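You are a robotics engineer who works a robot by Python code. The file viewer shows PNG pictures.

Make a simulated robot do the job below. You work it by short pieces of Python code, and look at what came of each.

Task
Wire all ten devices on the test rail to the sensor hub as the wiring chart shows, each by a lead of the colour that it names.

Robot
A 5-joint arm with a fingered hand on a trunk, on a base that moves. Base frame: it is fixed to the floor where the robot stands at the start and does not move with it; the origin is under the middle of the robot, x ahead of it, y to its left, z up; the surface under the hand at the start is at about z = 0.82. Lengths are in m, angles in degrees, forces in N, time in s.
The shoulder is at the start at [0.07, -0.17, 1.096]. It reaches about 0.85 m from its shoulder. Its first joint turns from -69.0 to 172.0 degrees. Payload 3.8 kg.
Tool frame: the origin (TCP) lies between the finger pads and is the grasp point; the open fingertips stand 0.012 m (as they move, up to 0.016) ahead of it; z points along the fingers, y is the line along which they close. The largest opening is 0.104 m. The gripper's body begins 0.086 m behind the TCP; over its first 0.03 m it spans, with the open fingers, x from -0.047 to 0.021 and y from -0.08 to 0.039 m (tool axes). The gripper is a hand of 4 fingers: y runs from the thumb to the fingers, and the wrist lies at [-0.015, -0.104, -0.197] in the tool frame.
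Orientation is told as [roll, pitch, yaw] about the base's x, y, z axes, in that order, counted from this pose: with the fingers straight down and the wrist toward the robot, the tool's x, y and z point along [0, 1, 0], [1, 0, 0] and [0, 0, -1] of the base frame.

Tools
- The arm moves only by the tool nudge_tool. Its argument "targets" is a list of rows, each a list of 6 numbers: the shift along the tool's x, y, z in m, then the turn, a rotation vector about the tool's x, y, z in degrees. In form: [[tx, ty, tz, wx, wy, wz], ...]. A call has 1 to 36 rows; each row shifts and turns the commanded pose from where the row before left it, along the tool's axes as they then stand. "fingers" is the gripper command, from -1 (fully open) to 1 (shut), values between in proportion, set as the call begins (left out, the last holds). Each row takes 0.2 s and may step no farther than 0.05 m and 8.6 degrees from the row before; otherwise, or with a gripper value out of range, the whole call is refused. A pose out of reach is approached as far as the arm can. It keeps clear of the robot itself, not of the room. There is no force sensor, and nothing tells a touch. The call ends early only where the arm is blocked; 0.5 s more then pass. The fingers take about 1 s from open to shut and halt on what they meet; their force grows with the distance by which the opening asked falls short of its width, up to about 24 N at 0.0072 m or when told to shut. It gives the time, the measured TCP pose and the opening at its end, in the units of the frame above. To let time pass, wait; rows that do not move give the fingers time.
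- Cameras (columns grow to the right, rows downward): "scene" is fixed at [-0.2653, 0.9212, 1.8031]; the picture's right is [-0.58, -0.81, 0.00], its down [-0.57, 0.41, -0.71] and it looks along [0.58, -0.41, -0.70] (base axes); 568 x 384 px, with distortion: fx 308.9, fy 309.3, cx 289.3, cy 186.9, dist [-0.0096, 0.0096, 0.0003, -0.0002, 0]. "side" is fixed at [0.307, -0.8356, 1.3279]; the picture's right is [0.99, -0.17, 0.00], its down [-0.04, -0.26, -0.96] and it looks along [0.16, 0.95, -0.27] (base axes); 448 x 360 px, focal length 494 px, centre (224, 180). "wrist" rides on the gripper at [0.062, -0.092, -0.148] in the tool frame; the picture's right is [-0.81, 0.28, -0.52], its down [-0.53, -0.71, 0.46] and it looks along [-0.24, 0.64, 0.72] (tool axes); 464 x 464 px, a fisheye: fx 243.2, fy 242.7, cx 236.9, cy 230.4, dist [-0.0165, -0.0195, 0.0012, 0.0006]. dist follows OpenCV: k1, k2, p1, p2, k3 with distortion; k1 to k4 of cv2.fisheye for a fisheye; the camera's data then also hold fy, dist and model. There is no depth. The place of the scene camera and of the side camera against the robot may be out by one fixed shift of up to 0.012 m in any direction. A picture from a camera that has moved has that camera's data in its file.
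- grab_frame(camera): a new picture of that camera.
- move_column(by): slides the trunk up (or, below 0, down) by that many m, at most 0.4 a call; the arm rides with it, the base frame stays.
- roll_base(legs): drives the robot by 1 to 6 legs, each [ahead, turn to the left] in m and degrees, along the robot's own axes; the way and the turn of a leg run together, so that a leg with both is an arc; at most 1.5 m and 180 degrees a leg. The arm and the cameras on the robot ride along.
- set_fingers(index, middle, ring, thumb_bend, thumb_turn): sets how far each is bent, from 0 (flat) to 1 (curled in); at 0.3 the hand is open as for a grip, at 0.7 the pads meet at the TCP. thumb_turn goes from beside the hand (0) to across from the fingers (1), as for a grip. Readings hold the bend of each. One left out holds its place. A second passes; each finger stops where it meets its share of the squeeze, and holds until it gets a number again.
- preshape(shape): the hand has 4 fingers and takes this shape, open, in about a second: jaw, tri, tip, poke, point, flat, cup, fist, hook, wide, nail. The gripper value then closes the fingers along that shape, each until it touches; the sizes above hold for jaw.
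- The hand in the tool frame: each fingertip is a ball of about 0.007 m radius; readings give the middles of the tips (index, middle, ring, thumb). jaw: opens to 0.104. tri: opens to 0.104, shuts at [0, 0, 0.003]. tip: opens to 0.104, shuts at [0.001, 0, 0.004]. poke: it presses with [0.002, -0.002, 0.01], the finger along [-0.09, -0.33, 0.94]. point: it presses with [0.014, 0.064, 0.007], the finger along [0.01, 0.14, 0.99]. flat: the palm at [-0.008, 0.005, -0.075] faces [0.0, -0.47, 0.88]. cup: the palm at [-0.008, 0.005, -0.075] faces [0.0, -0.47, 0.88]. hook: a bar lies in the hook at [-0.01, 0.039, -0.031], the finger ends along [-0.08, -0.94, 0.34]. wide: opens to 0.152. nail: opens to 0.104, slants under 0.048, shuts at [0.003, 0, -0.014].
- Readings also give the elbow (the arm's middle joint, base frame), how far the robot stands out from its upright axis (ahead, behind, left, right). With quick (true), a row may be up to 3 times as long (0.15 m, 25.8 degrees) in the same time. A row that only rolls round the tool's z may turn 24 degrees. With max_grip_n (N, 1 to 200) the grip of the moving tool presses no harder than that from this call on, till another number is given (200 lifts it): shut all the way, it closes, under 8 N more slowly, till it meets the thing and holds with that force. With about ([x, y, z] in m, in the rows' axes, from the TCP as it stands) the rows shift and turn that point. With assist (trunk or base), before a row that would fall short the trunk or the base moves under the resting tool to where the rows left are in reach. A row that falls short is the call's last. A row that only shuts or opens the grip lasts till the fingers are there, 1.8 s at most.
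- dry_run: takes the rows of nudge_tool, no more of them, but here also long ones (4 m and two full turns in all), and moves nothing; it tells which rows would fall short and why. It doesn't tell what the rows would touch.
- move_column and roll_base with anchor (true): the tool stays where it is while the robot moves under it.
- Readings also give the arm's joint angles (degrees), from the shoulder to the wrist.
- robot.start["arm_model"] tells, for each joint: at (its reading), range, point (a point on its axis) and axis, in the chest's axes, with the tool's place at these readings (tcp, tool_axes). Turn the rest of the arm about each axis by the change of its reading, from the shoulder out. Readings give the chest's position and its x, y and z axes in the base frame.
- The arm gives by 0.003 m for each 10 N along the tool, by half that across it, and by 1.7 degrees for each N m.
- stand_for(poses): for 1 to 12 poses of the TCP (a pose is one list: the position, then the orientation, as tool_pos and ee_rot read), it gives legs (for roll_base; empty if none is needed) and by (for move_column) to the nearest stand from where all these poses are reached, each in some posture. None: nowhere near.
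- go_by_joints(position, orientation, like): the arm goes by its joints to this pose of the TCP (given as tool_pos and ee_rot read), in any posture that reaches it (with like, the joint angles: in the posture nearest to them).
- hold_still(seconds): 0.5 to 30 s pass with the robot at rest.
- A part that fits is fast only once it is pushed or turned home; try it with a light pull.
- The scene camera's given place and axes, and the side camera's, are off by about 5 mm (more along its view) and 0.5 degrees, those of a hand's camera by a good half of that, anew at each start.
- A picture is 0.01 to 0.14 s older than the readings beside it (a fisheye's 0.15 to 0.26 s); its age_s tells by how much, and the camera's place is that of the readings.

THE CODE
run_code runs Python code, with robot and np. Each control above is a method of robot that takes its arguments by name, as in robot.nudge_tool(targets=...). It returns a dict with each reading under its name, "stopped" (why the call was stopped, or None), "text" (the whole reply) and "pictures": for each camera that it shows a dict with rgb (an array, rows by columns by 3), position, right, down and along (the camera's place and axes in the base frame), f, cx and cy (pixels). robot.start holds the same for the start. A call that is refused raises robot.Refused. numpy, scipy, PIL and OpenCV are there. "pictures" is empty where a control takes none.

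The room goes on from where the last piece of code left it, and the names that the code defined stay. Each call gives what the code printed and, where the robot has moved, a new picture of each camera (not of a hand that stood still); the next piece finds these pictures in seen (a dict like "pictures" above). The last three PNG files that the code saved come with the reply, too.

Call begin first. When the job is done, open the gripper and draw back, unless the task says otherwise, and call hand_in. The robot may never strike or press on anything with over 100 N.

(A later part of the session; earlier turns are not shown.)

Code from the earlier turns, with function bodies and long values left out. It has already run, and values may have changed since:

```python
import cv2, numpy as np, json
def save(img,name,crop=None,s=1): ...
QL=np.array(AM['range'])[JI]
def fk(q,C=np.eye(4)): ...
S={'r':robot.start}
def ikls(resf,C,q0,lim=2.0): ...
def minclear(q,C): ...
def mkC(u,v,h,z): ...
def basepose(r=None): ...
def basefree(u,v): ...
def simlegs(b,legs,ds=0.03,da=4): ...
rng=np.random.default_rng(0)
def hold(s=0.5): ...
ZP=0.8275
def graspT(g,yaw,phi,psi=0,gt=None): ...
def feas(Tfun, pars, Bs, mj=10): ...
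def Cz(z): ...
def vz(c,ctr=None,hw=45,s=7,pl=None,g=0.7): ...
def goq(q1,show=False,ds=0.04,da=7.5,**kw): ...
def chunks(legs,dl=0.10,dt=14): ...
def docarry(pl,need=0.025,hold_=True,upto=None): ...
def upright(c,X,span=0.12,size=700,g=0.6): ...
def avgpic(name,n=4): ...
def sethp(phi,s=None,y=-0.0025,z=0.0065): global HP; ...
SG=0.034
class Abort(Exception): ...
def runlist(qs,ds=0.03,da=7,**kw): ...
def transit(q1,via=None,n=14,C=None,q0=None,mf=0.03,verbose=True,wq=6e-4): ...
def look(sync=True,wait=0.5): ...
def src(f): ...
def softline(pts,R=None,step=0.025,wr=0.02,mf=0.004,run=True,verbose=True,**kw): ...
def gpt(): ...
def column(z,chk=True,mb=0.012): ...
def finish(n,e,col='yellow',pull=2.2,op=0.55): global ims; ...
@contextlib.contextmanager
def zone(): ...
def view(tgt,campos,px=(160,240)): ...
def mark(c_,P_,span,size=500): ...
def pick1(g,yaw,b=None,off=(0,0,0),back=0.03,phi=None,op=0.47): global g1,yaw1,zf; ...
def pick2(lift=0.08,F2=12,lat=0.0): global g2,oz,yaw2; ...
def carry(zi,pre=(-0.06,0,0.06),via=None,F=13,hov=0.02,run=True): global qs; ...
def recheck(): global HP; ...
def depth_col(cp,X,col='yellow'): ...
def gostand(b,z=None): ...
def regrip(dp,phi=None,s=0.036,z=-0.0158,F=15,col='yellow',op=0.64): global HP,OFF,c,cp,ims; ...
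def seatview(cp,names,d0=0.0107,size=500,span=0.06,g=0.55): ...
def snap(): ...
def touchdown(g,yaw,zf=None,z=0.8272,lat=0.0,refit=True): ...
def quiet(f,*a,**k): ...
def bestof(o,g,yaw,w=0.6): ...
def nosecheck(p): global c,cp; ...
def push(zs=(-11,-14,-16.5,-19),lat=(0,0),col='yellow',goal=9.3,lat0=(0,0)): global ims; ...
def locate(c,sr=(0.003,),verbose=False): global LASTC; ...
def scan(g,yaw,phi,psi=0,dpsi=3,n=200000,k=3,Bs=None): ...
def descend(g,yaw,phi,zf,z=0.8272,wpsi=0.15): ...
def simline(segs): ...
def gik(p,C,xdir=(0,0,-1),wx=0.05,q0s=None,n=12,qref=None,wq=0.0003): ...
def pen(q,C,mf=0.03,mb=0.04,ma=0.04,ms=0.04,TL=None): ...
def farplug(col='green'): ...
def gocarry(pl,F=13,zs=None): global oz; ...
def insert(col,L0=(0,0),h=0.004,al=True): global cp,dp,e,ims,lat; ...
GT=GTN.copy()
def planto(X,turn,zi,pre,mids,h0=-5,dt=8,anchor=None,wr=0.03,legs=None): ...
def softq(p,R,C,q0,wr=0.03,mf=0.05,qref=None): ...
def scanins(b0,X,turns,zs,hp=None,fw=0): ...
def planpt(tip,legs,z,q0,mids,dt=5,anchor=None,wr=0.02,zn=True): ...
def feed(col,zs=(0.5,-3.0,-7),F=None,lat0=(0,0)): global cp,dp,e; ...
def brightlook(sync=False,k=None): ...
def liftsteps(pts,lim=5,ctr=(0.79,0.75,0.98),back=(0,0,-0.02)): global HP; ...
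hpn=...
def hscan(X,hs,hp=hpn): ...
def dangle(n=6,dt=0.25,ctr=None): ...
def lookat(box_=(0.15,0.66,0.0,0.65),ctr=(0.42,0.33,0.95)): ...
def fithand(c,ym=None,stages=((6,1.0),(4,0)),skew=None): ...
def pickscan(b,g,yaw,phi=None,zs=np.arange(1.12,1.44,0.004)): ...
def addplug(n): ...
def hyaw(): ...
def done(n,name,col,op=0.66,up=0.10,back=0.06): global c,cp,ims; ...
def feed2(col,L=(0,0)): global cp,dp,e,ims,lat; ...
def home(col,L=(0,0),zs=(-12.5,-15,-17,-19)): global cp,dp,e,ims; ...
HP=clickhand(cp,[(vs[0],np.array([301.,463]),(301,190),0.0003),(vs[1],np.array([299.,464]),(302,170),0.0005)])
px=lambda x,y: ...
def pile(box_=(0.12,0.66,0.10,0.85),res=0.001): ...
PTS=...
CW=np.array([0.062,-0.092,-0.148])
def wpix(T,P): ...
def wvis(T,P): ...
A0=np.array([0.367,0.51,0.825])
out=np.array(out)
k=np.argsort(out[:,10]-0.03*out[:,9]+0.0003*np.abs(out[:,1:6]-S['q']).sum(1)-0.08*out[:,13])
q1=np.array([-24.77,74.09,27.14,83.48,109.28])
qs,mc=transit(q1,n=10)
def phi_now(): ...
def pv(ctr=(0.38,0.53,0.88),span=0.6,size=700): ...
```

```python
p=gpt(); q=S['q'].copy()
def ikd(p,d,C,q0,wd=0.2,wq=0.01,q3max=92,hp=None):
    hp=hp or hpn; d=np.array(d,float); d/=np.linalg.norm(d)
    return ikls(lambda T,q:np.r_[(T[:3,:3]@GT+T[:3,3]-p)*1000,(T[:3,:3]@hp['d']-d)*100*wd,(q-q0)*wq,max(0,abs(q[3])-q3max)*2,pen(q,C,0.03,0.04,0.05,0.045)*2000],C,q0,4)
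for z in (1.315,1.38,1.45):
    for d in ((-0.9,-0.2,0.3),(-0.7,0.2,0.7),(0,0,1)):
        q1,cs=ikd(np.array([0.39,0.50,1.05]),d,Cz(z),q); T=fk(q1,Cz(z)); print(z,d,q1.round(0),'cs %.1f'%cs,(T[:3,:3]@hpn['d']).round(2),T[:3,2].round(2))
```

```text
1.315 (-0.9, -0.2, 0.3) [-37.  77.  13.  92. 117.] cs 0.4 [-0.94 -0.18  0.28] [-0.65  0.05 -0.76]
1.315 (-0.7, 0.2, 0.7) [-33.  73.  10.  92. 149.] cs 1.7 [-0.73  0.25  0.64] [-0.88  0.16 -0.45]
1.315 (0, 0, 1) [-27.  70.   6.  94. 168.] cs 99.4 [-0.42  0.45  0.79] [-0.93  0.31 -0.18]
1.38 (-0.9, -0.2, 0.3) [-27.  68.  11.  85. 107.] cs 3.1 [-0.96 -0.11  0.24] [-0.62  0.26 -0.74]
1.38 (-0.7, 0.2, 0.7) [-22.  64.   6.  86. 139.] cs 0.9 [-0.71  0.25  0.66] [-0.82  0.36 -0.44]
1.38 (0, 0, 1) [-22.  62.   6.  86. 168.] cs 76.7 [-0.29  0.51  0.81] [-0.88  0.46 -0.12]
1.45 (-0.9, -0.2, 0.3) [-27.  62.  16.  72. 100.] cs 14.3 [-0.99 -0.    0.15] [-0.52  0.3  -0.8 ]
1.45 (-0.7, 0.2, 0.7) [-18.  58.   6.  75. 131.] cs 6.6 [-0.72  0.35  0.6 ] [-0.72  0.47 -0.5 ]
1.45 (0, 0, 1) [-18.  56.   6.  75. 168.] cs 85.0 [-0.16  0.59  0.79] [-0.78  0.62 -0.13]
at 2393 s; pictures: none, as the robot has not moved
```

```python
def glide(p1,d1,z1=None,n=4,q3max=92,wd=0.2,run=True,wq=0.02):
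    p0=gpt(); d0=S['Tc'][:3,:3]@hpn['d']; z0=S['C'][2,3]; z1=z1 or z0; q=S['q'].copy(); pl=[]; zp=z0
    for t in np.arange(1,n+1)/n:
        z=z0+(z1-z0)*t; qp=q; q,cs=ikd(p0+(np.array(p1)-p0)*t,d0+(np.array(d1)-d0)*t,Cz(z),q,wd,wq,q3max); T=fk(q,Cz(z))
        mc=min(minclear(q,Cz(z)),minclear(q,Cz(zp)),minclear((q+qp)/2,Cz(zp))); pl.append((q,z,mc)); zp=z
        print('z %.2f'%z,q.round(0),(T[:3,:3]@GT+T[:3,3]).round(3),(T[:3,:3]@hpn['d']).round(2),'clr %.3f'%mc)
    if run:
        if min(x[2] for x in pl)<0.02: raise Abort('glide clearance')
        for q,z,_ in pl:
            r=goq(q,ds=0.015,da=5)
            if r['stopped']: raise Abort('stopped')
            column(z,False)
    return pl
glide((0.39,0.50,1.05),(-0.7,0.2,0.7),1.38,n=4,q3max=88)
c=brightlook(); sethp(70,SG+0.002,-0.001,-0.015); HP,im=fithand(c); save(im,'b.png'); save(pv((0.4,0.53,0.9),0.55),'a.png')
```

```text
z 1.33 [-59.  85.  28.  89. 122.] [0.353 0.47  1.034] [-0.92 -0.23  0.33] clr 0.170
z 1.35 [-42.  74.  21.  88. 128.] [0.365 0.48  1.04 ] [-0.89 -0.03  0.46] clr 0.169
z 1.36 [-29.  67.  12.  88. 133.] [0.378 0.49  1.045] [-0.8   0.12  0.58] clr 0.149
z 1.38 [-22.  64.   6.  86. 139.] [0.39 0.5  1.05] [-0.71  0.25  0.66] clr 0.145
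hand fit tip [ 0.0396  0.0004 -0.0269] phi 104.1 skew 3.0 pinch at s=0.0398 y=-0.0017 z=-0.0172 rms 5.9 tips z -0.0130 -0.0154 sep 0.0252
at 2403 s; pictures: scene, wrist, side, b.png, a.png
```

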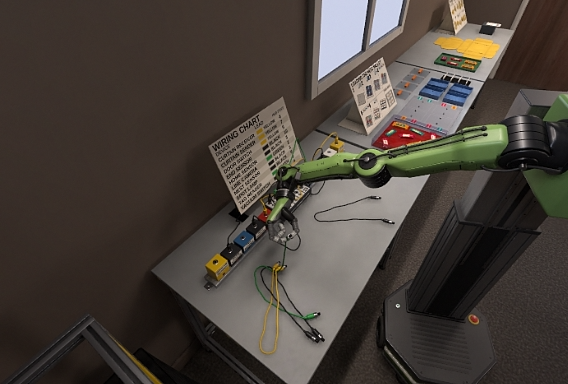

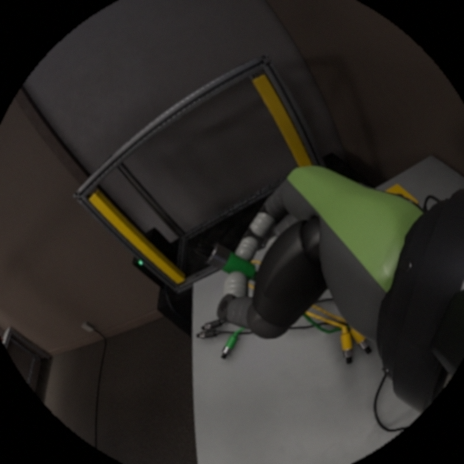

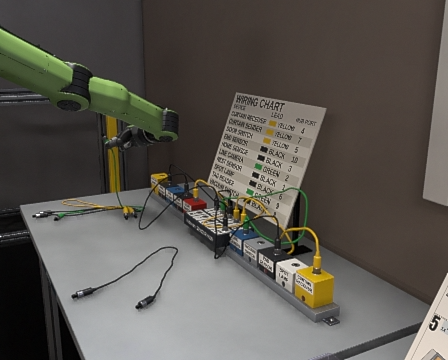

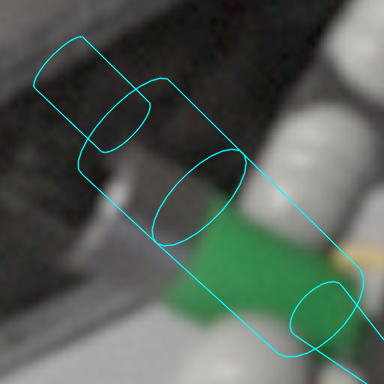

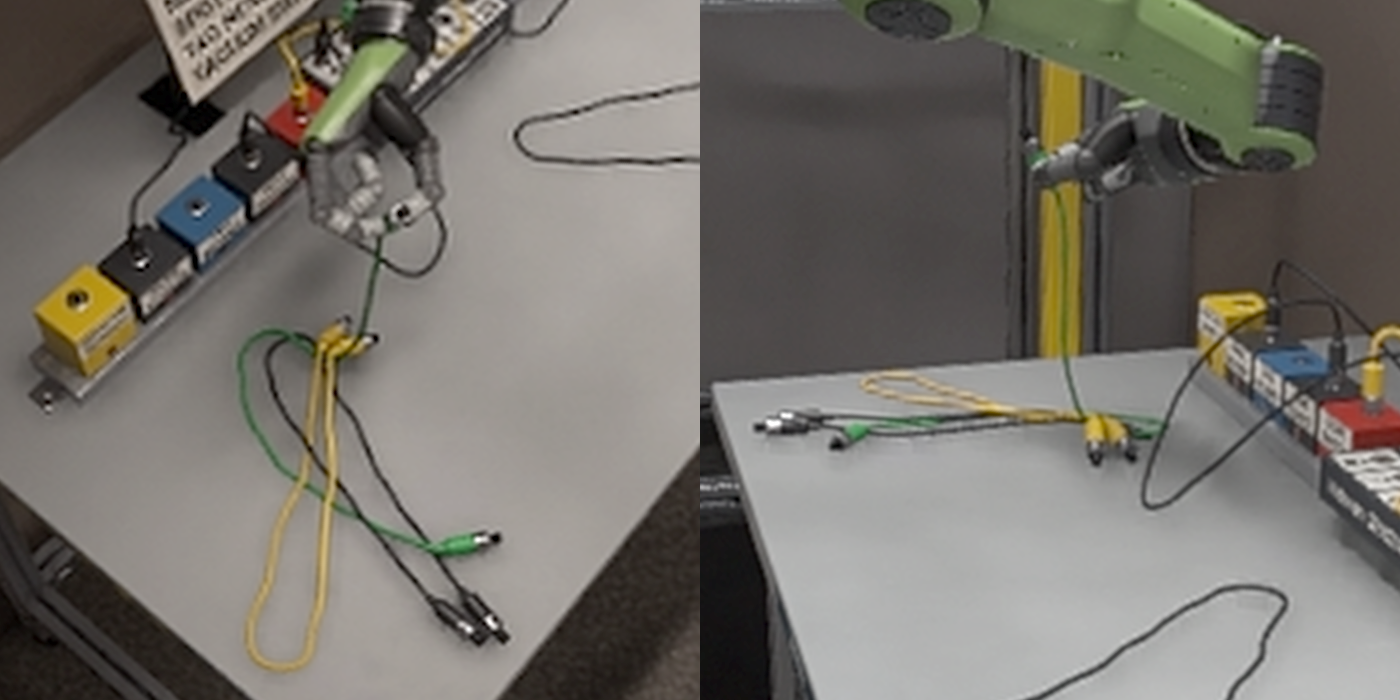

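```python
sethp(85,SG+0.002,-0.001,-0.015); crops=[]
for z in (1.43,1.484):
    column(z,False); crops.append(pv((0.38,0.55,0.9),0.5,560)); print(gpt(),S['r']['opening'])
save(np.vstack(crops),'a.png')
```

```text
[0.3904 0.5001 1.0997] 0.0093
[0.3904 0.5001 1.1534] 0.0084
at 2406 s; pictures: scene, wrist, side, a.png
```

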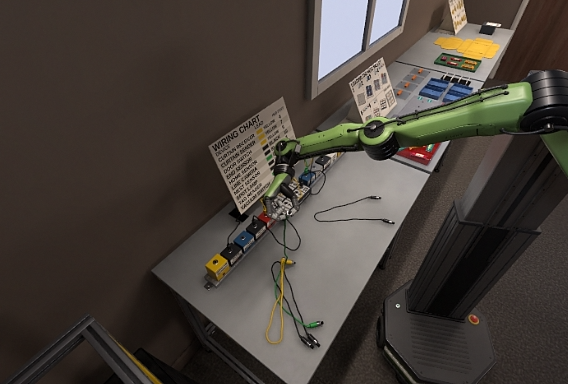

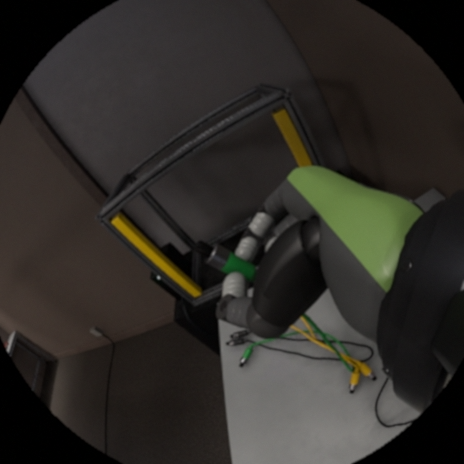

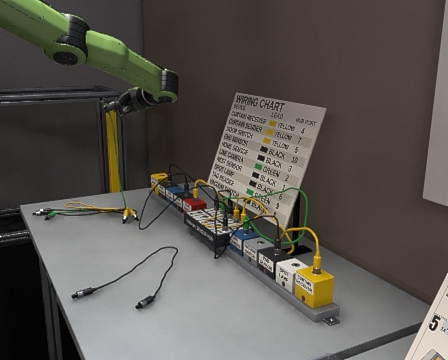

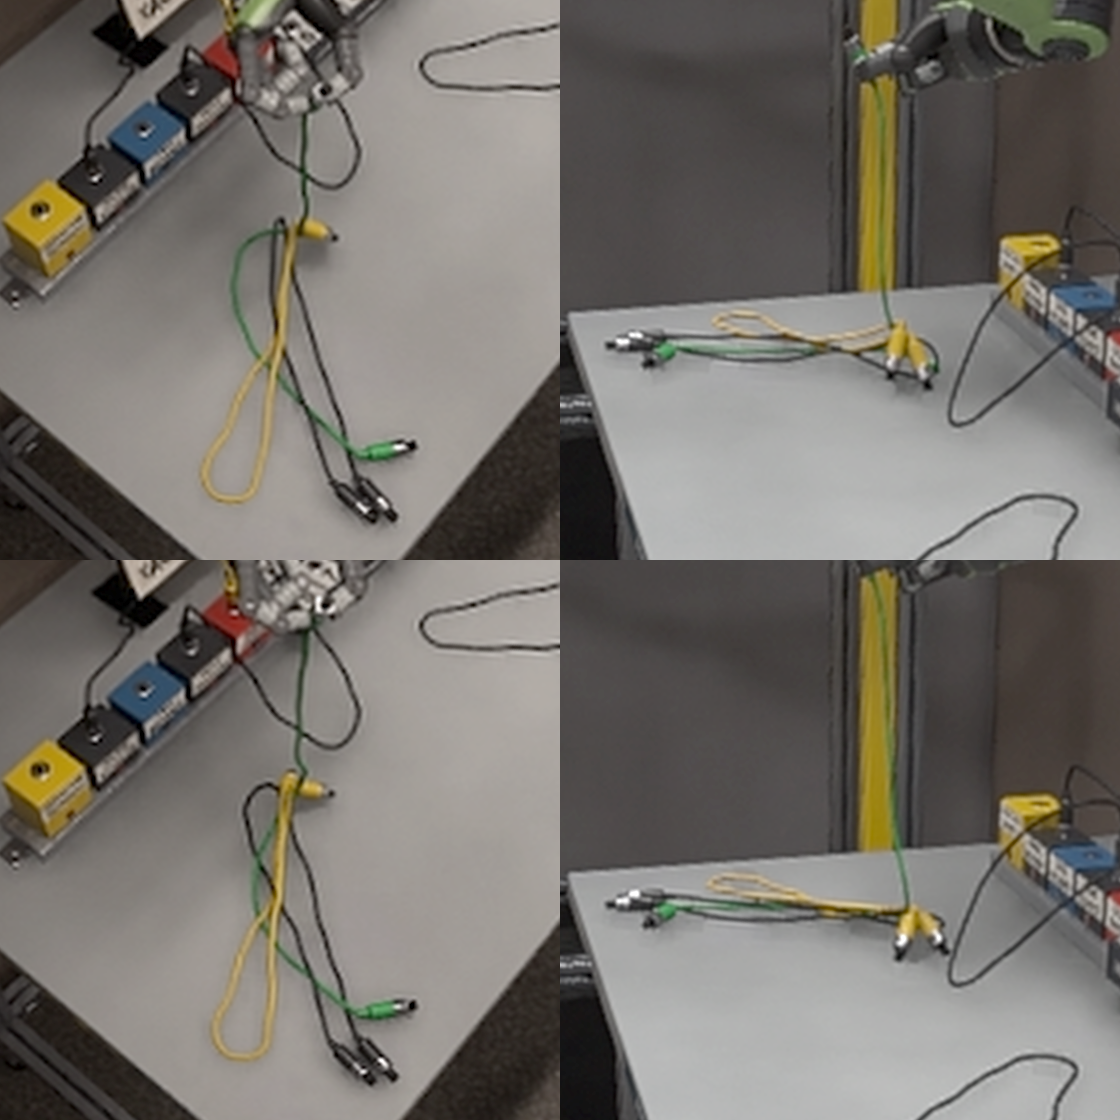

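```python
crops=[]
glide((0.39,0.50,1.21),(-0.6,0.2,0.8),n=3,q3max=88); crops.append(pv((0.38,0.55,0.9),0.5,560)); print(S['r']['opening'])
glide((0.39,0.50,1.27),(-0.5,0.2,0.85),n=3,q3max=88); crops.append(pv((0.38,0.55,0.9),0.5,560)); print(S['r']['opening'])
save(np.vstack(crops),'a.png')
```

```text
z 1.48 [-24.  66.   7.  88. 143.] [0.39  0.5   1.172] [-0.68  0.26  0.68] clr 0.211
z 1.48 [-31.  70.  11.  88. 150.] [0.39  0.5   1.191] [-0.68  0.31  0.66] clr 0.212
z 1.48 [-38.  75.  14.  89. 154.] [0.39  0.501 1.209] [-0.71  0.35  0.61] clr 0.218
0.009
z 1.48 [-48.  80.  16.  90. 158.] [0.391 0.502 1.228] [-0.76  0.4   0.51] clr 0.235
z 1.48 [-50.  83.  14.  93. 158.] [0.392 0.504 1.246] [-0.8   0.38  0.47] clr 0.249
z 1.48 [-50.  84.  11.  95. 158.] [0.393 0.506 1.265] [-0.82  0.34  0.46] clr 0.247
0.0094
at 2413 s; pictures: scene, wrist, side, a.png
```

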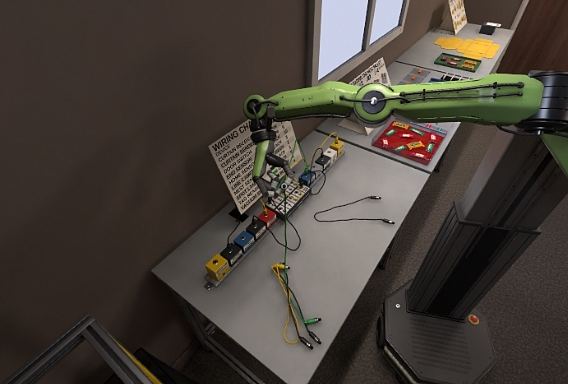

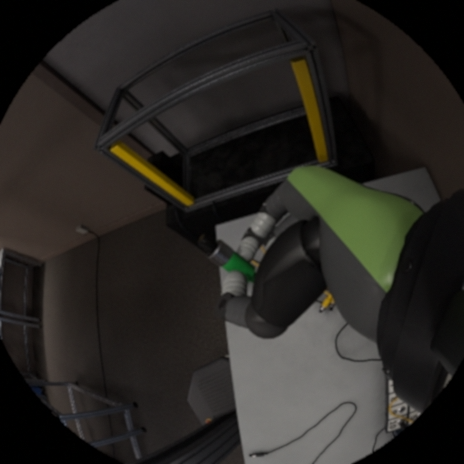

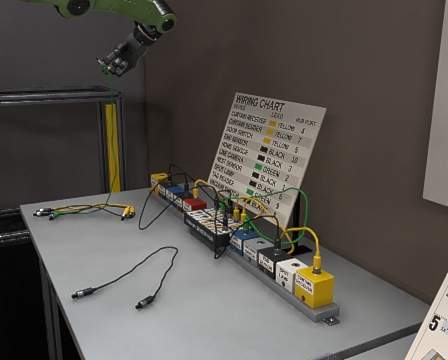

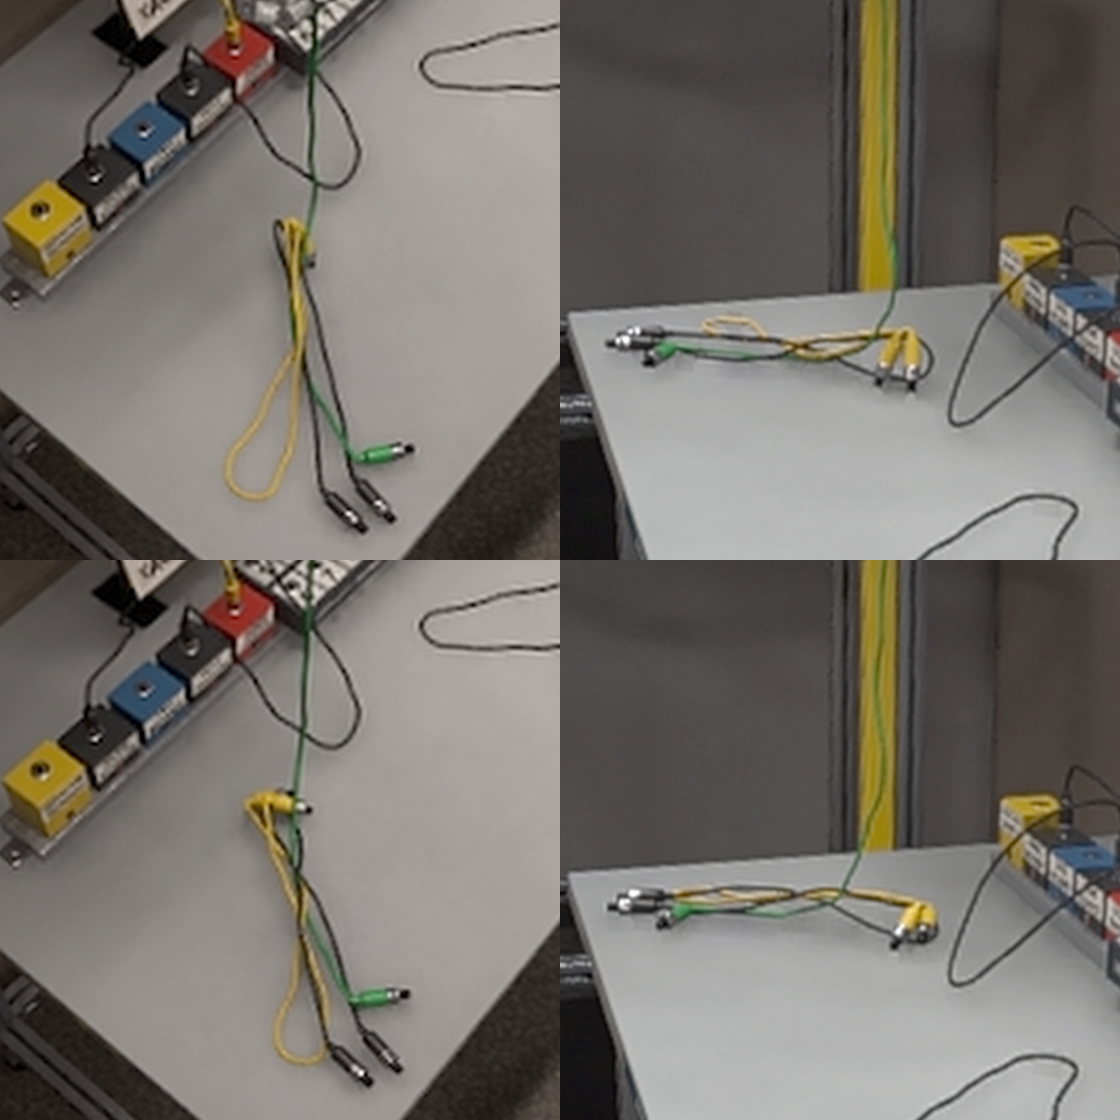

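```python
res=[]
for zt in (1.27,1.40,1.52):
    sol=[]
    for k in range(25):
        q0=np.clip(S['q']+rng.normal(0,1,5)*[30,25,40,60,70],QL[:,0]+5,QL[:,1]-5)
        q1,cs=ikd(np.array([0.37,0.50,zt]),(0,0,1),S['C'],q0,wd=0.1,wq=0.002); T=fk(q1,S['C'])
        if cs<60 and not any(np.abs(q1-s_[0]).max()<15 for s_ in sol): sol.append((q1,cs,T))
    for q1,cs,T in sorted(sol,key=lambda s_:s_[1])[:4]: print(zt,q1.round(0),'cs %.1f'%cs,'d',(T[:3,:3]@hpn['d']).round(2),'z',T[:3,2].round(2))
```

```text
at 2413 s; pictures: none, as the robot has not moved
```

```python
b0=basepose(); print(b0)
for bb in (b0[:3],np.r_[b0[:2],80],np.r_[-0.21,-0.18,78],np.r_[-0.30,0.0,60]):
  C=mkC(*bb,1.484); print('base',np.round(bb,2))
  for zt in (1.27,1.45):
    sol=[]
    for k in range(16):
        q0=np.clip(S['q']+rng.normal(0,1,5)*[30,25,40,60,70],QL[:,0]+5,QL[:,1]-5)
        q1,cs=ikd(np.array([0.37,0.50,zt]),(0,0,1),C,q0,wd=0.1,wq=0.002); T=fk(q1,C)
        if np.linalg.norm(T[:3,:3]@GT+T[:3,3]-[0.37,0.5,zt])<0.01 and not any(np.abs(q1-s_[0]).max()<15 for s_ in sol): sol.append((q1,cs,T))
    for q1,cs,T in sorted(sol,key=lambda s_:s_[1])[:3]: print('  ',zt,q1.round(0),'cs %.1f'%cs,'d',(T[:3,:3]@hpn['d']).round(2),'z',T[:3,2].round(2))
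```

```text
[ -0.165    0.0397 114.3626   1.4821]
base [ -0.16   0.04 114.36]
   1.27 [-54.  87.  15.  98. 153.] cs 137.6 d [-0.87  0.22  0.44] z [-0.79 -0.22 -0.57]
base [-0.16  0.04 80.  ]
   1.27 [  2.  49.  70.  41. 160.] cs 0.0 d [ 0. -0.  1.] z [-0.65  0.65  0.39]
   1.27 [  -9.   59.   86.   21. -168.] cs 13.3 d [0.4  0.29 0.87] z [-0.49  0.77  0.42]
   1.45 [ 10.  66.  77.  43. 168.] cs 3.0 d [-0.19 -0.16  0.97] z [-0.81  0.49  0.33]
   1.45 [ 10.  66. 125. -71. 168.] cs 7.1 d [0.19 0.32 0.93] z [0.12 0.99 0.05]
base [-0.21 -0.18 78.  ]
   1.27 [ 57.  21.  10.  31. 119.] cs 0.5 d [0.04 0.08 1.  ] z [-0.15  0.94  0.32]
   1.45 [ 50.  25.  55.  -3. 125.] cs 0.1 d [-0. -0.  1.] z [-0.17  0.9   0.39]
base [-0.3  0.  60. ]
   1.27 [ 40.  16.  42.  22. 121.] cs 0.0 d [-0. -0.  1.] z [-0.02  0.92  0.39]
   1.45 [ 43.  19.  73. -12. 123.] cs 0.1 d [-0. -0.  1.] z [0.02 0.92 0.39]
at 2413 s; pictures: none, as the robot has not moved
```

```python
def glideb(p1,d1,legs,z1=None,dl=0.04,dt=3.5,q3max=92,wd=0.2,wq=0.02,mids=(),nmin=3,qg=None,vb=3):
    b=basepose(); b[3]=S['C'][2,3]; z0=b[3]; z1=z1 or z0; d0=S['Tc'][:3,:3]@hpn['d']; q=S['q'].copy(); qs0=q.copy()
    ch=chunks(legs,dl,dt) if legs else []; n=max(len(ch),nmin); ch=ch+[[0,0]]*(n-len(ch))
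    pts=np.array([gpt()]+list(mids)+[p1],float); cum=np.r_[0,np.cumsum(np.linalg.norm(np.diff(pts,axis=0),axis=1)+1e-6)]; cum/=cum[-1]; plan=[]; worst=9; tr=[]
    def P(t): return np.array([np.interp(t,cum,pts[:,i]) for i in range(3)])
    for k,l in enumerate(ch):
        t=(k+0.5)/n; e=simlegs(b,[l])[-1]; z=z0+(z1-z0)*(k+1)/n; bm=np.r_[(b[:3]+e)/2,(b[3]+z)/2]
        qr=q if qg is None else q+(np.array(qg)-q)/(n-k)
        qn,cs=ikd(P(t),d0+(np.array(d1)-d0)*t,mkC(*bm),qr,wd,wq,q3max); bn=np.r_[e,z]
        c_=min([minclear(q+(qn-q)*s,mkC(*b)) for s in (0.3,0.65,1)]+[minclear(qn,mkC(*np.r_[e,b[3]])),minclear(qn,mkC(*bn))]); worst=min(worst,c_)
        T0,T1=fk(qn,mkC(*b)),fk(qn,mkC(*bn)); a_,b_=(T0@np.r_[GT,1])[:3],(T1@np.r_[GT,1])[:3]; tr+=[a_,b_]
        if k%vb==0 or k==n-1: print(k,np.round(l,2),'z %.2f'%z,qn.round(0),a_.round(2),b_.round(2),'d',(T1[:3,:3]@hpn['d']).round(1),'zh',T1[:3,2].round(1),'clr %.3f'%c_)
        plan.append((qn,l,z)); b=bn; q=qn
    q1,cs=ikd(np.array(p1,float),d1,mkC(*b),q,wd,wq,q3max); plan.append((q1,[0,0],b[3])); tr=np.array(tr)
    dq=np.abs(np.diff([qs0]+[x[0] for x in plan],axis=0)).max()
    print('end',b.round(3),q1.round(0),'worst %.3f maxdq %.0f'%(worst,dq),'box',tr.min(0).round(2),tr.max(0).round(2),'bf %.3f'%basefree(*b[:2]))
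    return dict(plan=plan,worst=worst,trace=tr,b1=b,q1=q1)
pl=glideb((0.37,0.51,1.25),(0,0,1),[[0,-42]],qg=[10,45,70,35,150])
```

```text
0 [ 0.  -3.5] z 1.48 [-50.  86.  15.  93. 158.] [0.38 0.52 1.26] [0.41 0.49 1.26] d [-0.8  0.4  0.5] zh [-0.8 -0.1 -0.6] clr 0.236
3 [ 0.  -3.5] z 1.48 [-32.  84.  36.  79. 158.] [0.37 0.52 1.26] [0.4  0.49 1.26] d [-0.6  0.3  0.7] zh [-0.9  0.2 -0.4] clr 0.225
6 [ 0.  -3.5] z 1.48 [-14.  71.  56.  58. 156.] [0.37 0.52 1.26] [0.39 0.49 1.26] d [-0.4  0.2  0.9] zh [-0.9  0.5 -0.1] clr 0.228
9 [ 0.  -3.5] z 1.48 [ -0.  52.  71.  36. 150.] [0.36 0.53 1.25] [0.39 0.49 1.25] d [-0.2  0.1  1. ] zh [-0.6  0.7  0.2] clr 0.222
11 [ 0.  -3.5] z 1.48 [  7.  37.  77.  23. 144.] [0.36 0.53 1.25] [0.39 0.49 1.25] d [-0.  0.  1.] zh [-0.4  0.8  0.4] clr 0.170
end [-0.165  0.04  72.363  1.483] [  8.  33.  78.  20. 142.] worst 0.170 maxdq 7 box [0.36 0.49 1.25] [0.41 0.53 1.26] bf 0.087
at 2413 s; pictures: none, as the robot has not moved
```

```python
assert docarry(pl,0.03)
crops=[pv((0.36,0.55,0.9),0.5,560)]
glide((0.37,0.51,1.31),(0,0,1),n=3); crops.append(pv((0.36,0.55,0.9),0.5,560)); print(S['r']['opening']); save(np.vstack(crops),'a.png')
```

```text
t 2449.3 stop None tcp [0.3655 0.5239 1.2517] open 0.0091 q [  8.2  33.   77.8  20.4 141.9] chest [-0.1642  0.0386  1.4826] hd 72.47
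z 1.48 [  8.  35.  81.  17. 144.] [0.37 0.51 1.27] [ 0. -0.  1.] clr 0.160
z 1.48 [  8.  37.  85.  14. 146.] [0.37 0.51 1.29] [ 0. -0.  1.] clr 0.167
z 1.48 [  8.  39.  88.  11. 148.] [0.37 0.51 1.31] [-0. -0.  1.] clr 0.174
0.009
at 2453 s; pictures: scene, wrist, side, a.png
```

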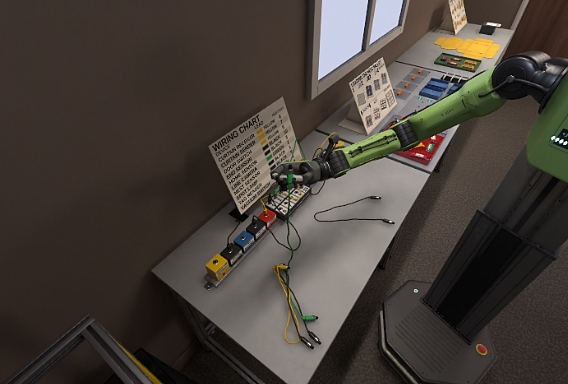

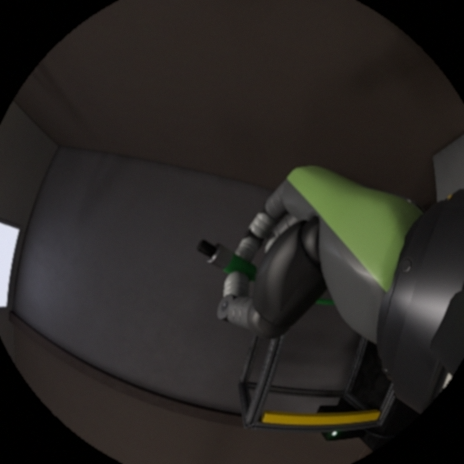

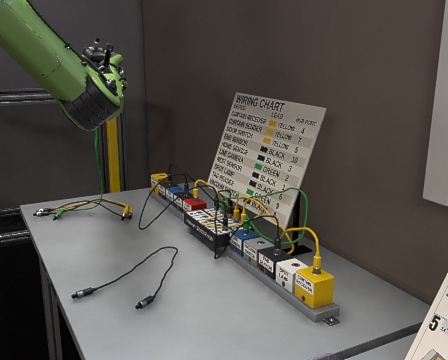

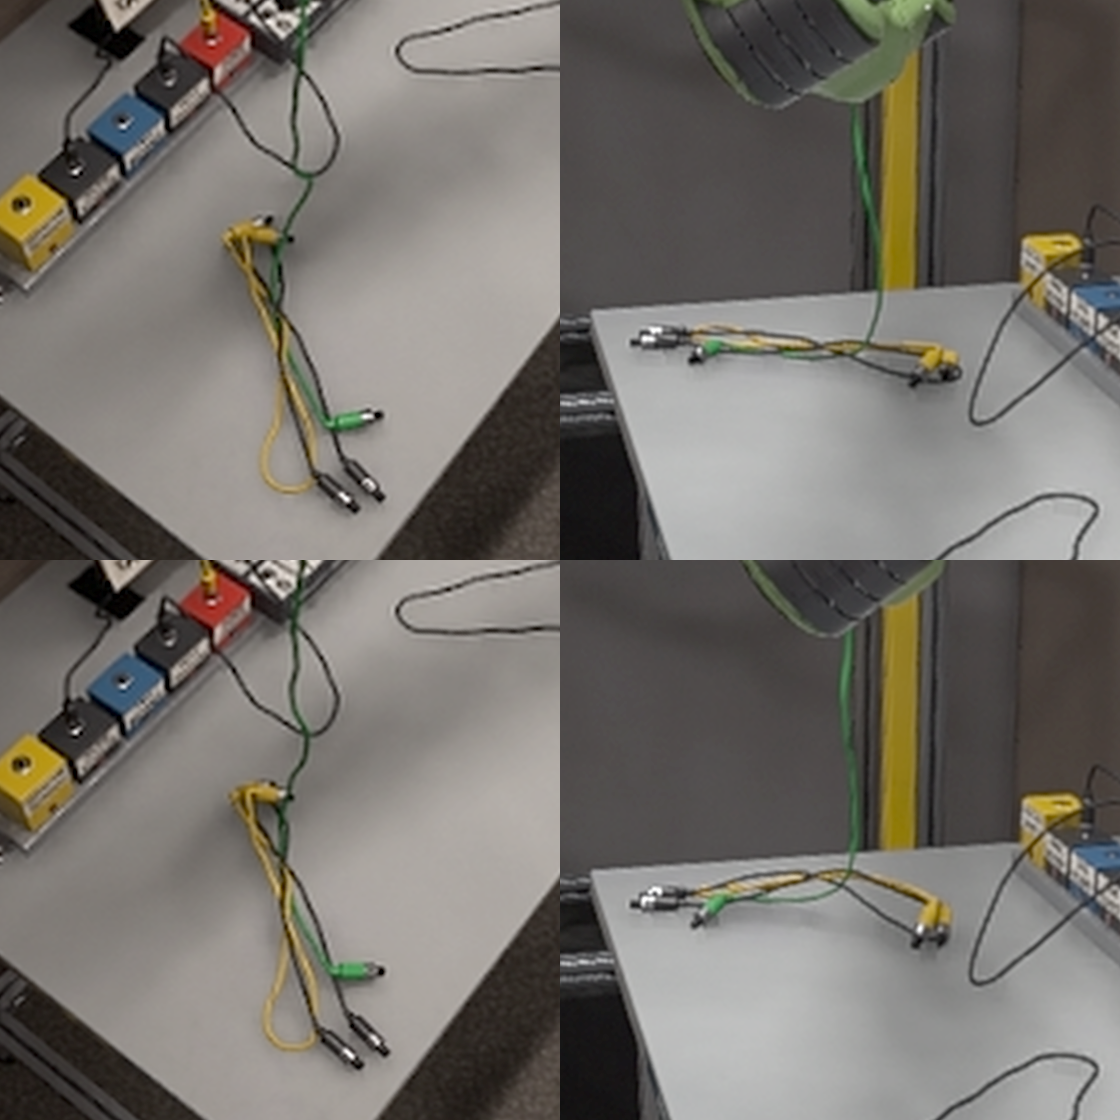

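```python
crops=[]
for p in ((0.38,0.50,1.36),(0.39,0.49,1.41)):
    glide(p,(0,0,1),n=3); hold(0.5); crops.append(pv((0.36,0.55,0.92),0.5,560)); print(S['r']['opening'])
save(np.vstack(crops),'a.png')
```

```text
z 1.48 [  8.  41.  90.  10. 151.] [0.373 0.507 1.327] [-0. -0.  1.] clr 0.181
z 1.48 [  8.  44.  91.   9. 153.] [0.377 0.503 1.343] [-0. -0.  1.] clr 0.190
z 1.48 [  8.  46.  93.   8. 156.] [0.38 0.5  1.36] [-0. -0.  1.] clr 0.199
0.009
z 1.48 [  8.  49.  94.   7. 159.] [0.383 0.497 1.377] [-0. -0.  1.] clr 0.209
z 1.48 [  8.  52.  95.   6. 162.] [0.387 0.493 1.393] [-0. -0.  1.] clr 0.217
z 1.48 [  8.  54.  96.   6. 164.] [0.39 0.49 1.41] [-0. -0.  1.] clr 0.226
0.009
at 2459 s; pictures: scene, wrist, side, a.png
```

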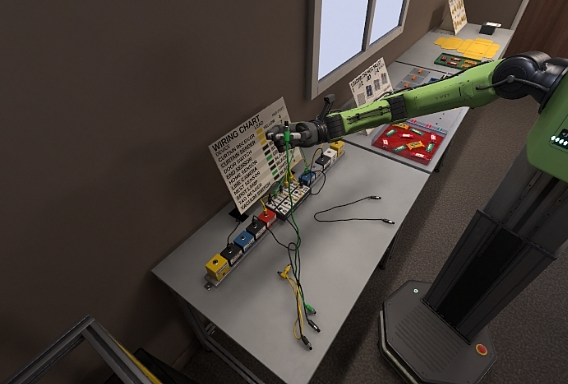

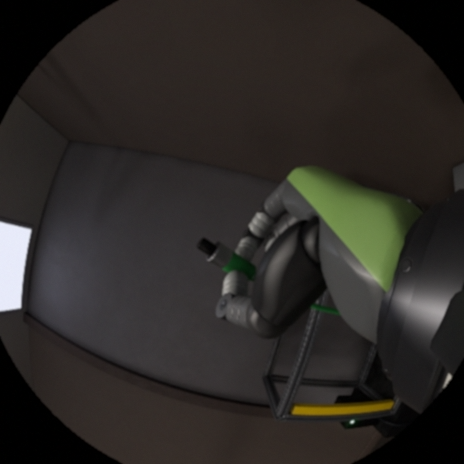

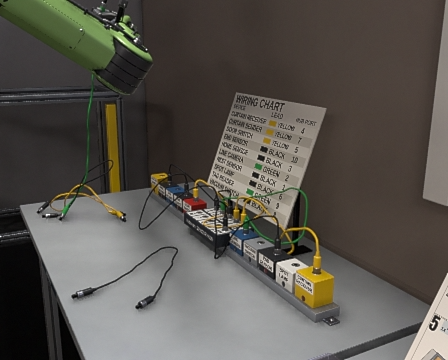

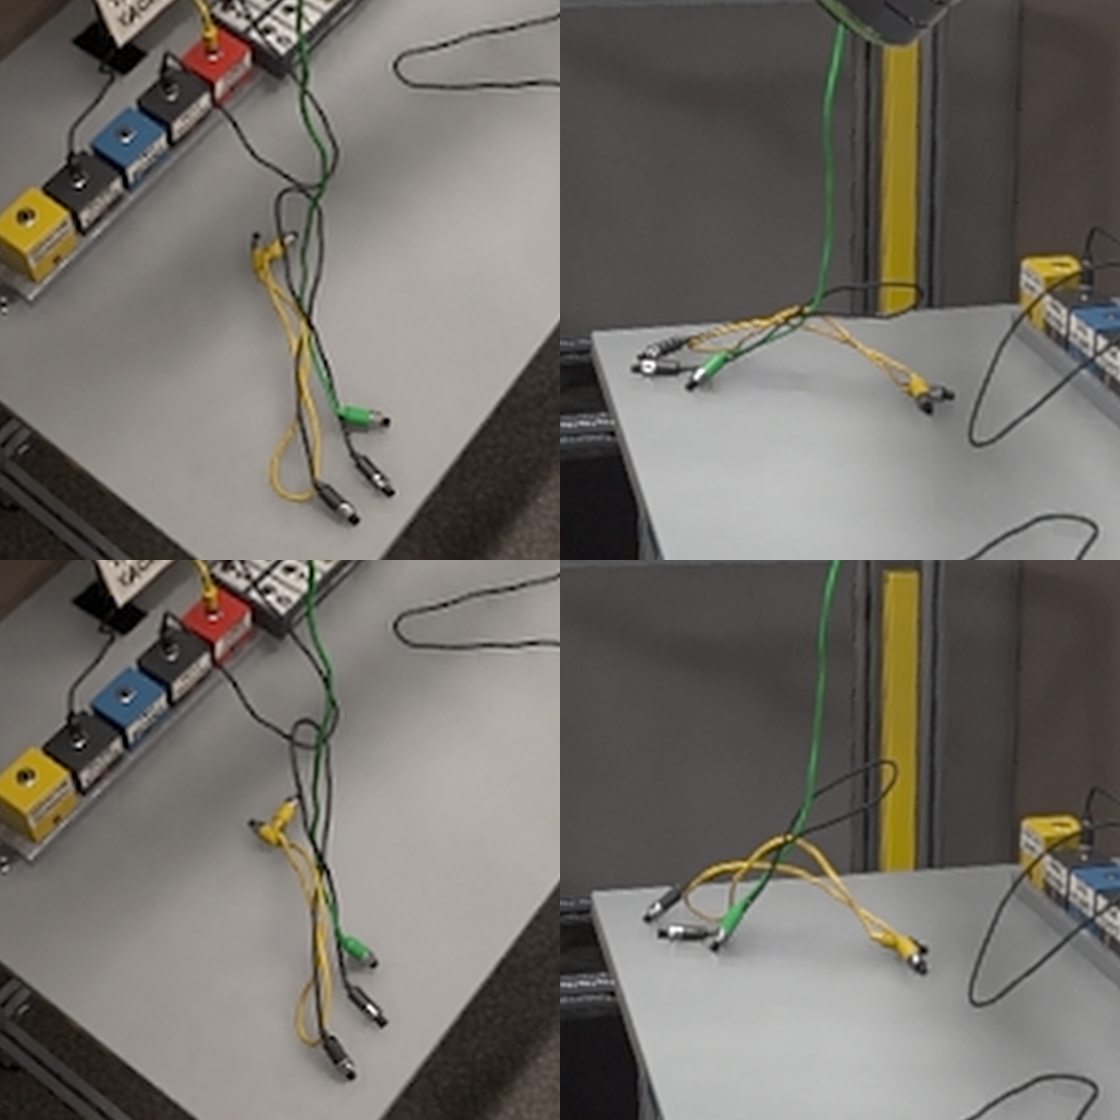

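```python
crops=[]
for p in ((0.37,0.50,1.45),(0.355,0.51,1.49)):
    glide(p,(0,0.1,1),n=3,wd=0.08); hold(1.0); crops.append(pv((0.34,0.55,0.94),0.5,560)); print(S['r']['opening'])
save(np.vstack(crops),'a.png')
```

```text
z 1.48 [  8.  55. 100.  -1. 165.] [0.383 0.493 1.423] [-0.    0.03  1.  ] clr 0.232
z 1.48 [  9.  55. 105. -11. 163.] [0.377 0.497 1.437] [-0.    0.06  1.  ] clr 0.233
z 1.48 [ 11.  54. 110. -22. 160.] [0.37 0.5  1.45] [-0.    0.08  1.  ] clr 0.229
0.009
z 1.48 [ 14.  52. 113. -27. 157.] [0.365 0.503 1.463] [-0.01  0.08  1.  ] clr 0.223
z 1.48 [ 17.  49. 115. -34. 153.] [0.36  0.507 1.477] [-0.    0.08  1.  ] clr 0.215
z 1.48 [ 20.  46. 117. -40. 148.] [0.355 0.51  1.49 ] [-0.    0.09  1.  ] clr 0.207
0.009
at 2468 s; pictures: scene, wrist, side, a.png
```

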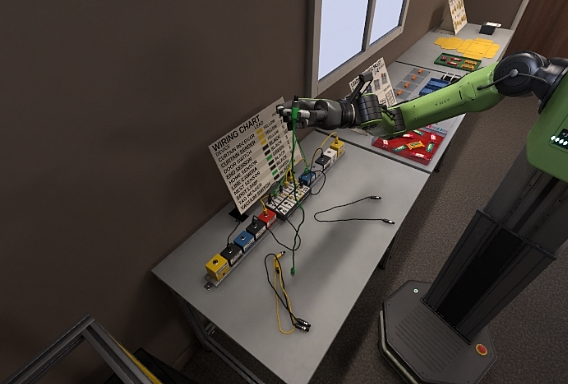

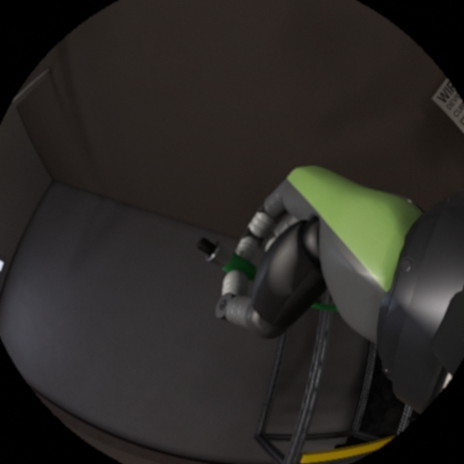

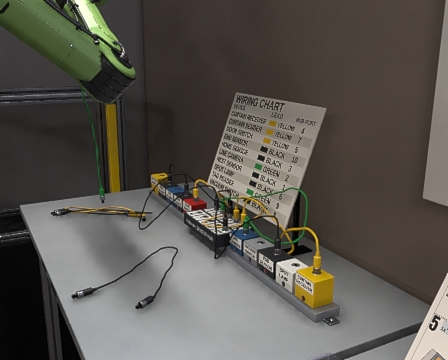

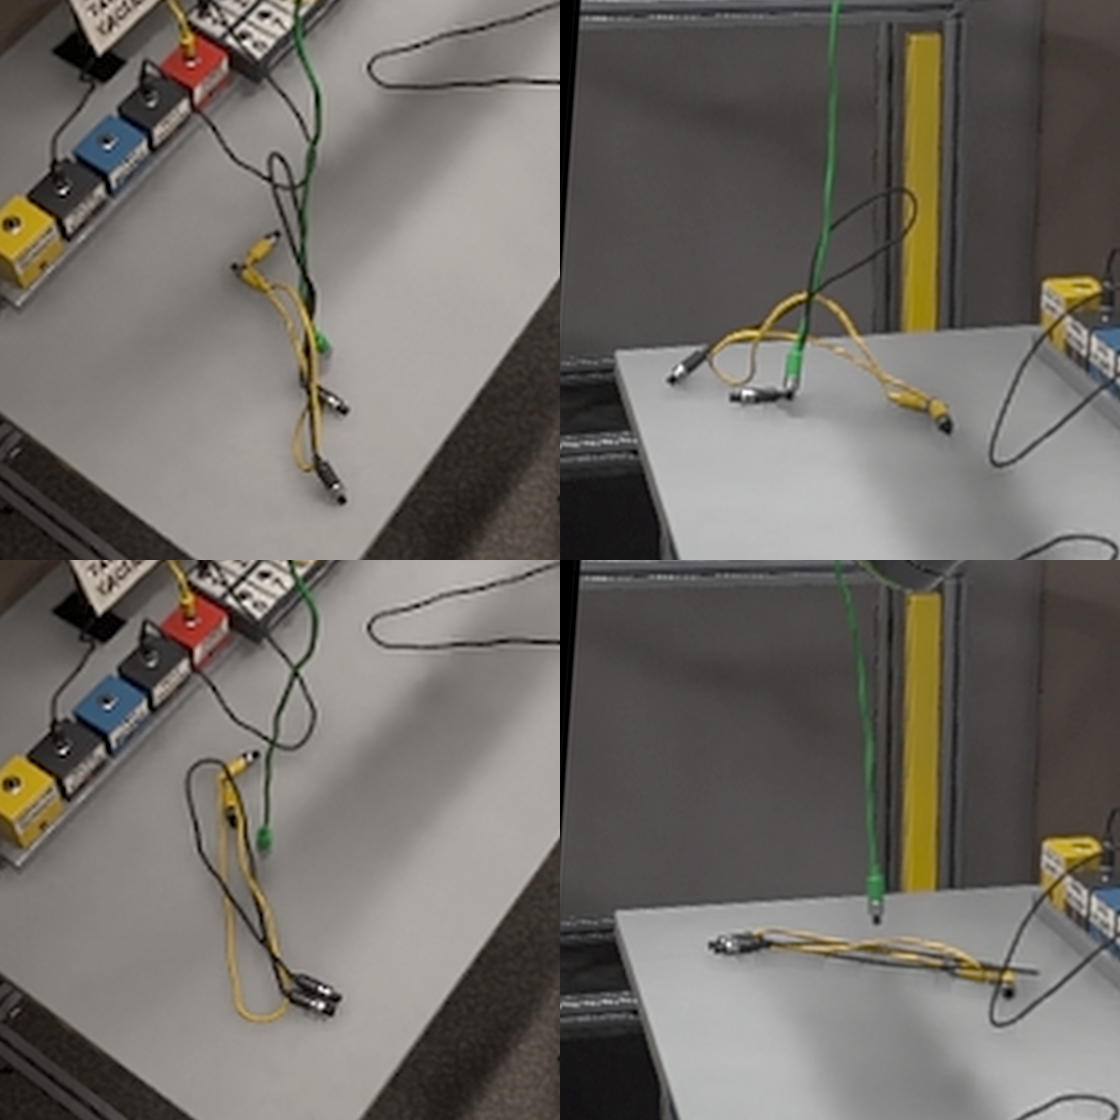

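```python
robot.hold_still(seconds=4); c=brightlook(True,k=2.0); sethp(85,SG+0.002,-0.001,-0.015); HP,im=fithand(c); 
im2=vz(c,np.array([228,258]),45,8); save(np.hstack([cv2.resize(im,(720,720)),im2]),'a.png'); print(S['r']['opening'],S['r']['fingertips'])
```

```text
hand fit tip [ 0.036  -0.0007 -0.014 ] phi 87.9 skew 3.0 pinch at s=0.0351 y=-0.0026 z=-0.0153 rms 6.8 tips z -0.0137 -0.0155 sep 0.0233
0.009 [[0.0036, 0.0091, -0.0137], [-0.0085, -0.002, -0.0579], [-0.025, -0.0036, -0.0664], [0.0037, -0.0142, -0.0155]]
at 2474 s; pictures: scene, wrist, side, a.png
```

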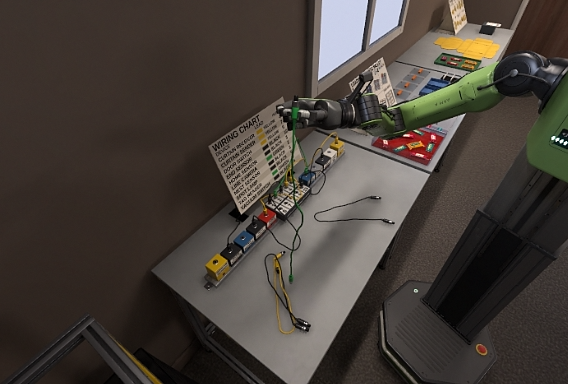

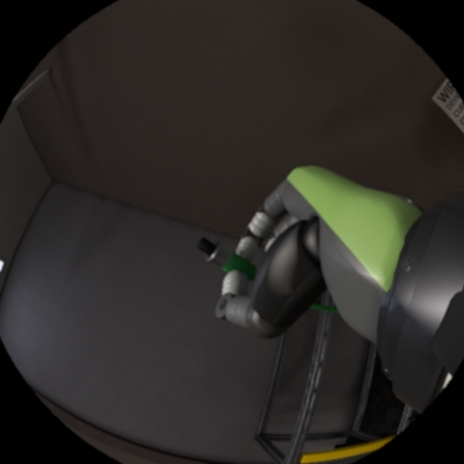

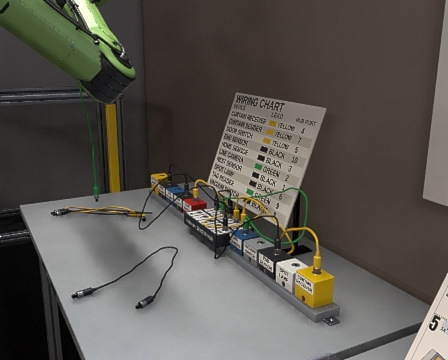

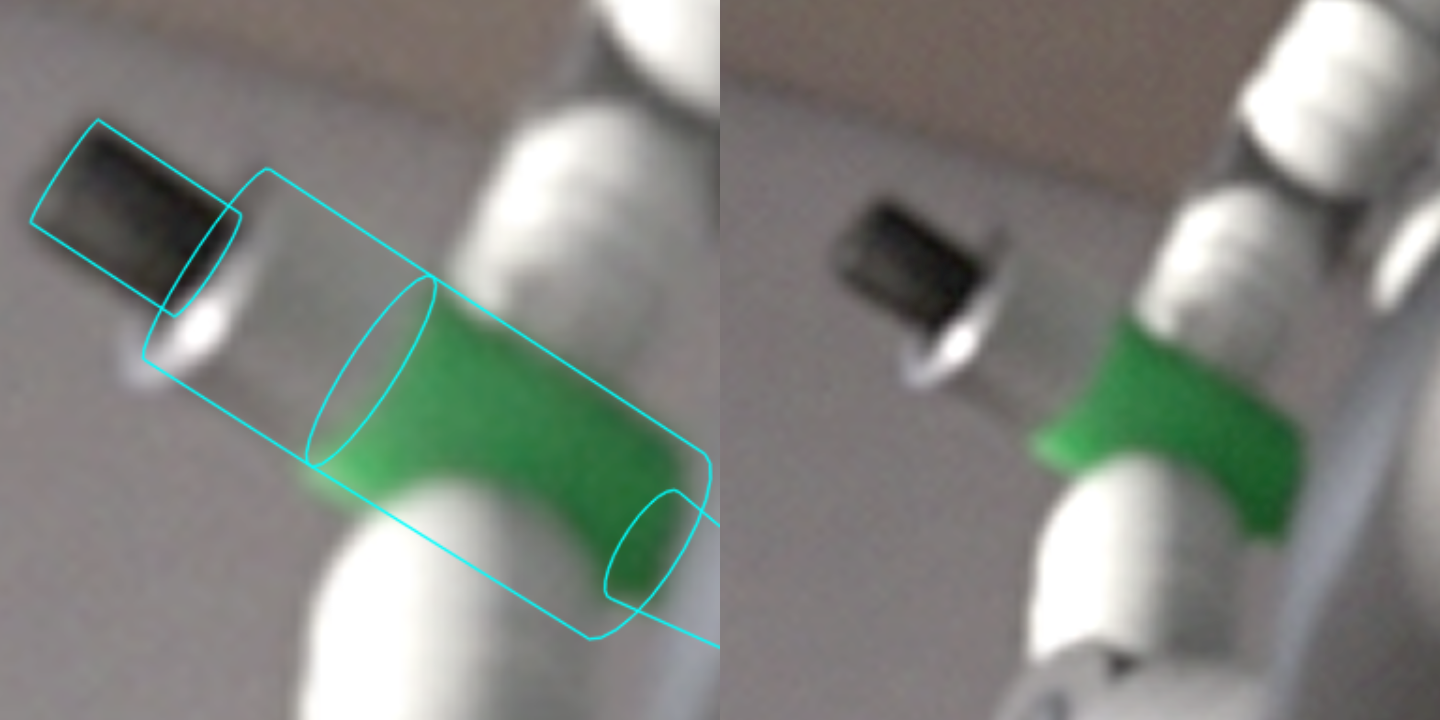

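```python
b0=basepose(); gl=np.array([0.32,0.42,ZP])
for back in (0,0.12,0.25):
  for tn in (-25,0,15):
    bb=simlegs(b0,[[-back,0],[0,tn]])[-1]; row=[]
    for yw in (90,105,120,135,150):
        zs=np.arange(1.12,1.485,0.01); Bs=np.tile(np.r_[bb[:3],0],(len(zs),1)); Bs[:,3]=zs
        ps,q=feas(lambda s:graspT(gl,yw,88,s),np.linspace(-30,30,21),Bs,mj=6)
        if np.isnan(ps).all(): row.append('%d:-'%yw); continue
        k=np.nanargmin(np.abs(ps)); row.append('%d: z%.2f psi%.0f %s'%(yw,zs[k],ps[k],q[k].round(0).astype(int)))
    print(np.round(bb[:3],2),*row,sep='\n     ')
```

```text
[-0.16  0.04 47.47]
     90:-
     105:-
     120:-
     135:-
     150: z1.15 psi23 [  44   -5   74 -105   -8]
[-0.16  0.04 72.47]
     90: z1.21 psi13 [  19   23   98 -107   68]
     105: z1.16 psi6 [  19   25  108 -107   54]
     120: z1.24 psi-0 [  8  24 103 -83  46]
     135: z1.48 psi-0 [ 14  16  46 -26  29]
     150: z1.39 psi-25 [-3 21 71 -8 26]
[-0.16  0.04 87.47]
     90: z1.28 psi0 [ -2  37  99 -94  91]
     105: z1.32 psi-0 [ -7  37  95 -78  81]
     120: z1.38 psi-0 [ -9  34  84 -57  69]
     135: z1.48 psi-1 [ -1  27  54 -25  51]
     150: z1.22 psi-12 [-40  78 112 -41  98]
[-0.2  -0.08 47.47]
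     90:-
     105:-
     120:-
     135:-
     150:-
[-0.2  -0.08 72.47]
     90: z1.16 psi22 [  47   18   62 -102   61]
     105: z1.14 psi17 [  45   19   70 -101   47]
     120: z1.12 psi6 [ 39  20  82 -96  34]
     135: z1.39 psi-0 [ 34  15  35 -34  24]
     150:-
[-0.2  -0.08 87.47]
     90: z1.12 psi2 [  30   38   88 -109   72]
     105: z1.25 psi0 [ 18  34  79 -82  67]
     120: z1.36 psi-0 [ 16  30  60 -53  56]
     135: z1.43 psi-6 [ 20  27  36 -22  41]
     150: z1.40 psi-21 [10 30 46 -4 37]
[-0.24 -0.2  47.47]
     90:-
     105:-
     120:-
     135:-
     150:-
[-0.24 -0.2  72.47]
     90:-
     105:-
     120:-
     135:-
     150:-
[-0.24 -0.2  87.47]
     90:-
     105:-
     120: z1.14 psi0 [ 49  32  50 -72  39]
     135: z1.28 psi-11 [ 40  29  33 -33  32]
     150:-
at 2474 s; pictures: none, as the robot has not moved
```

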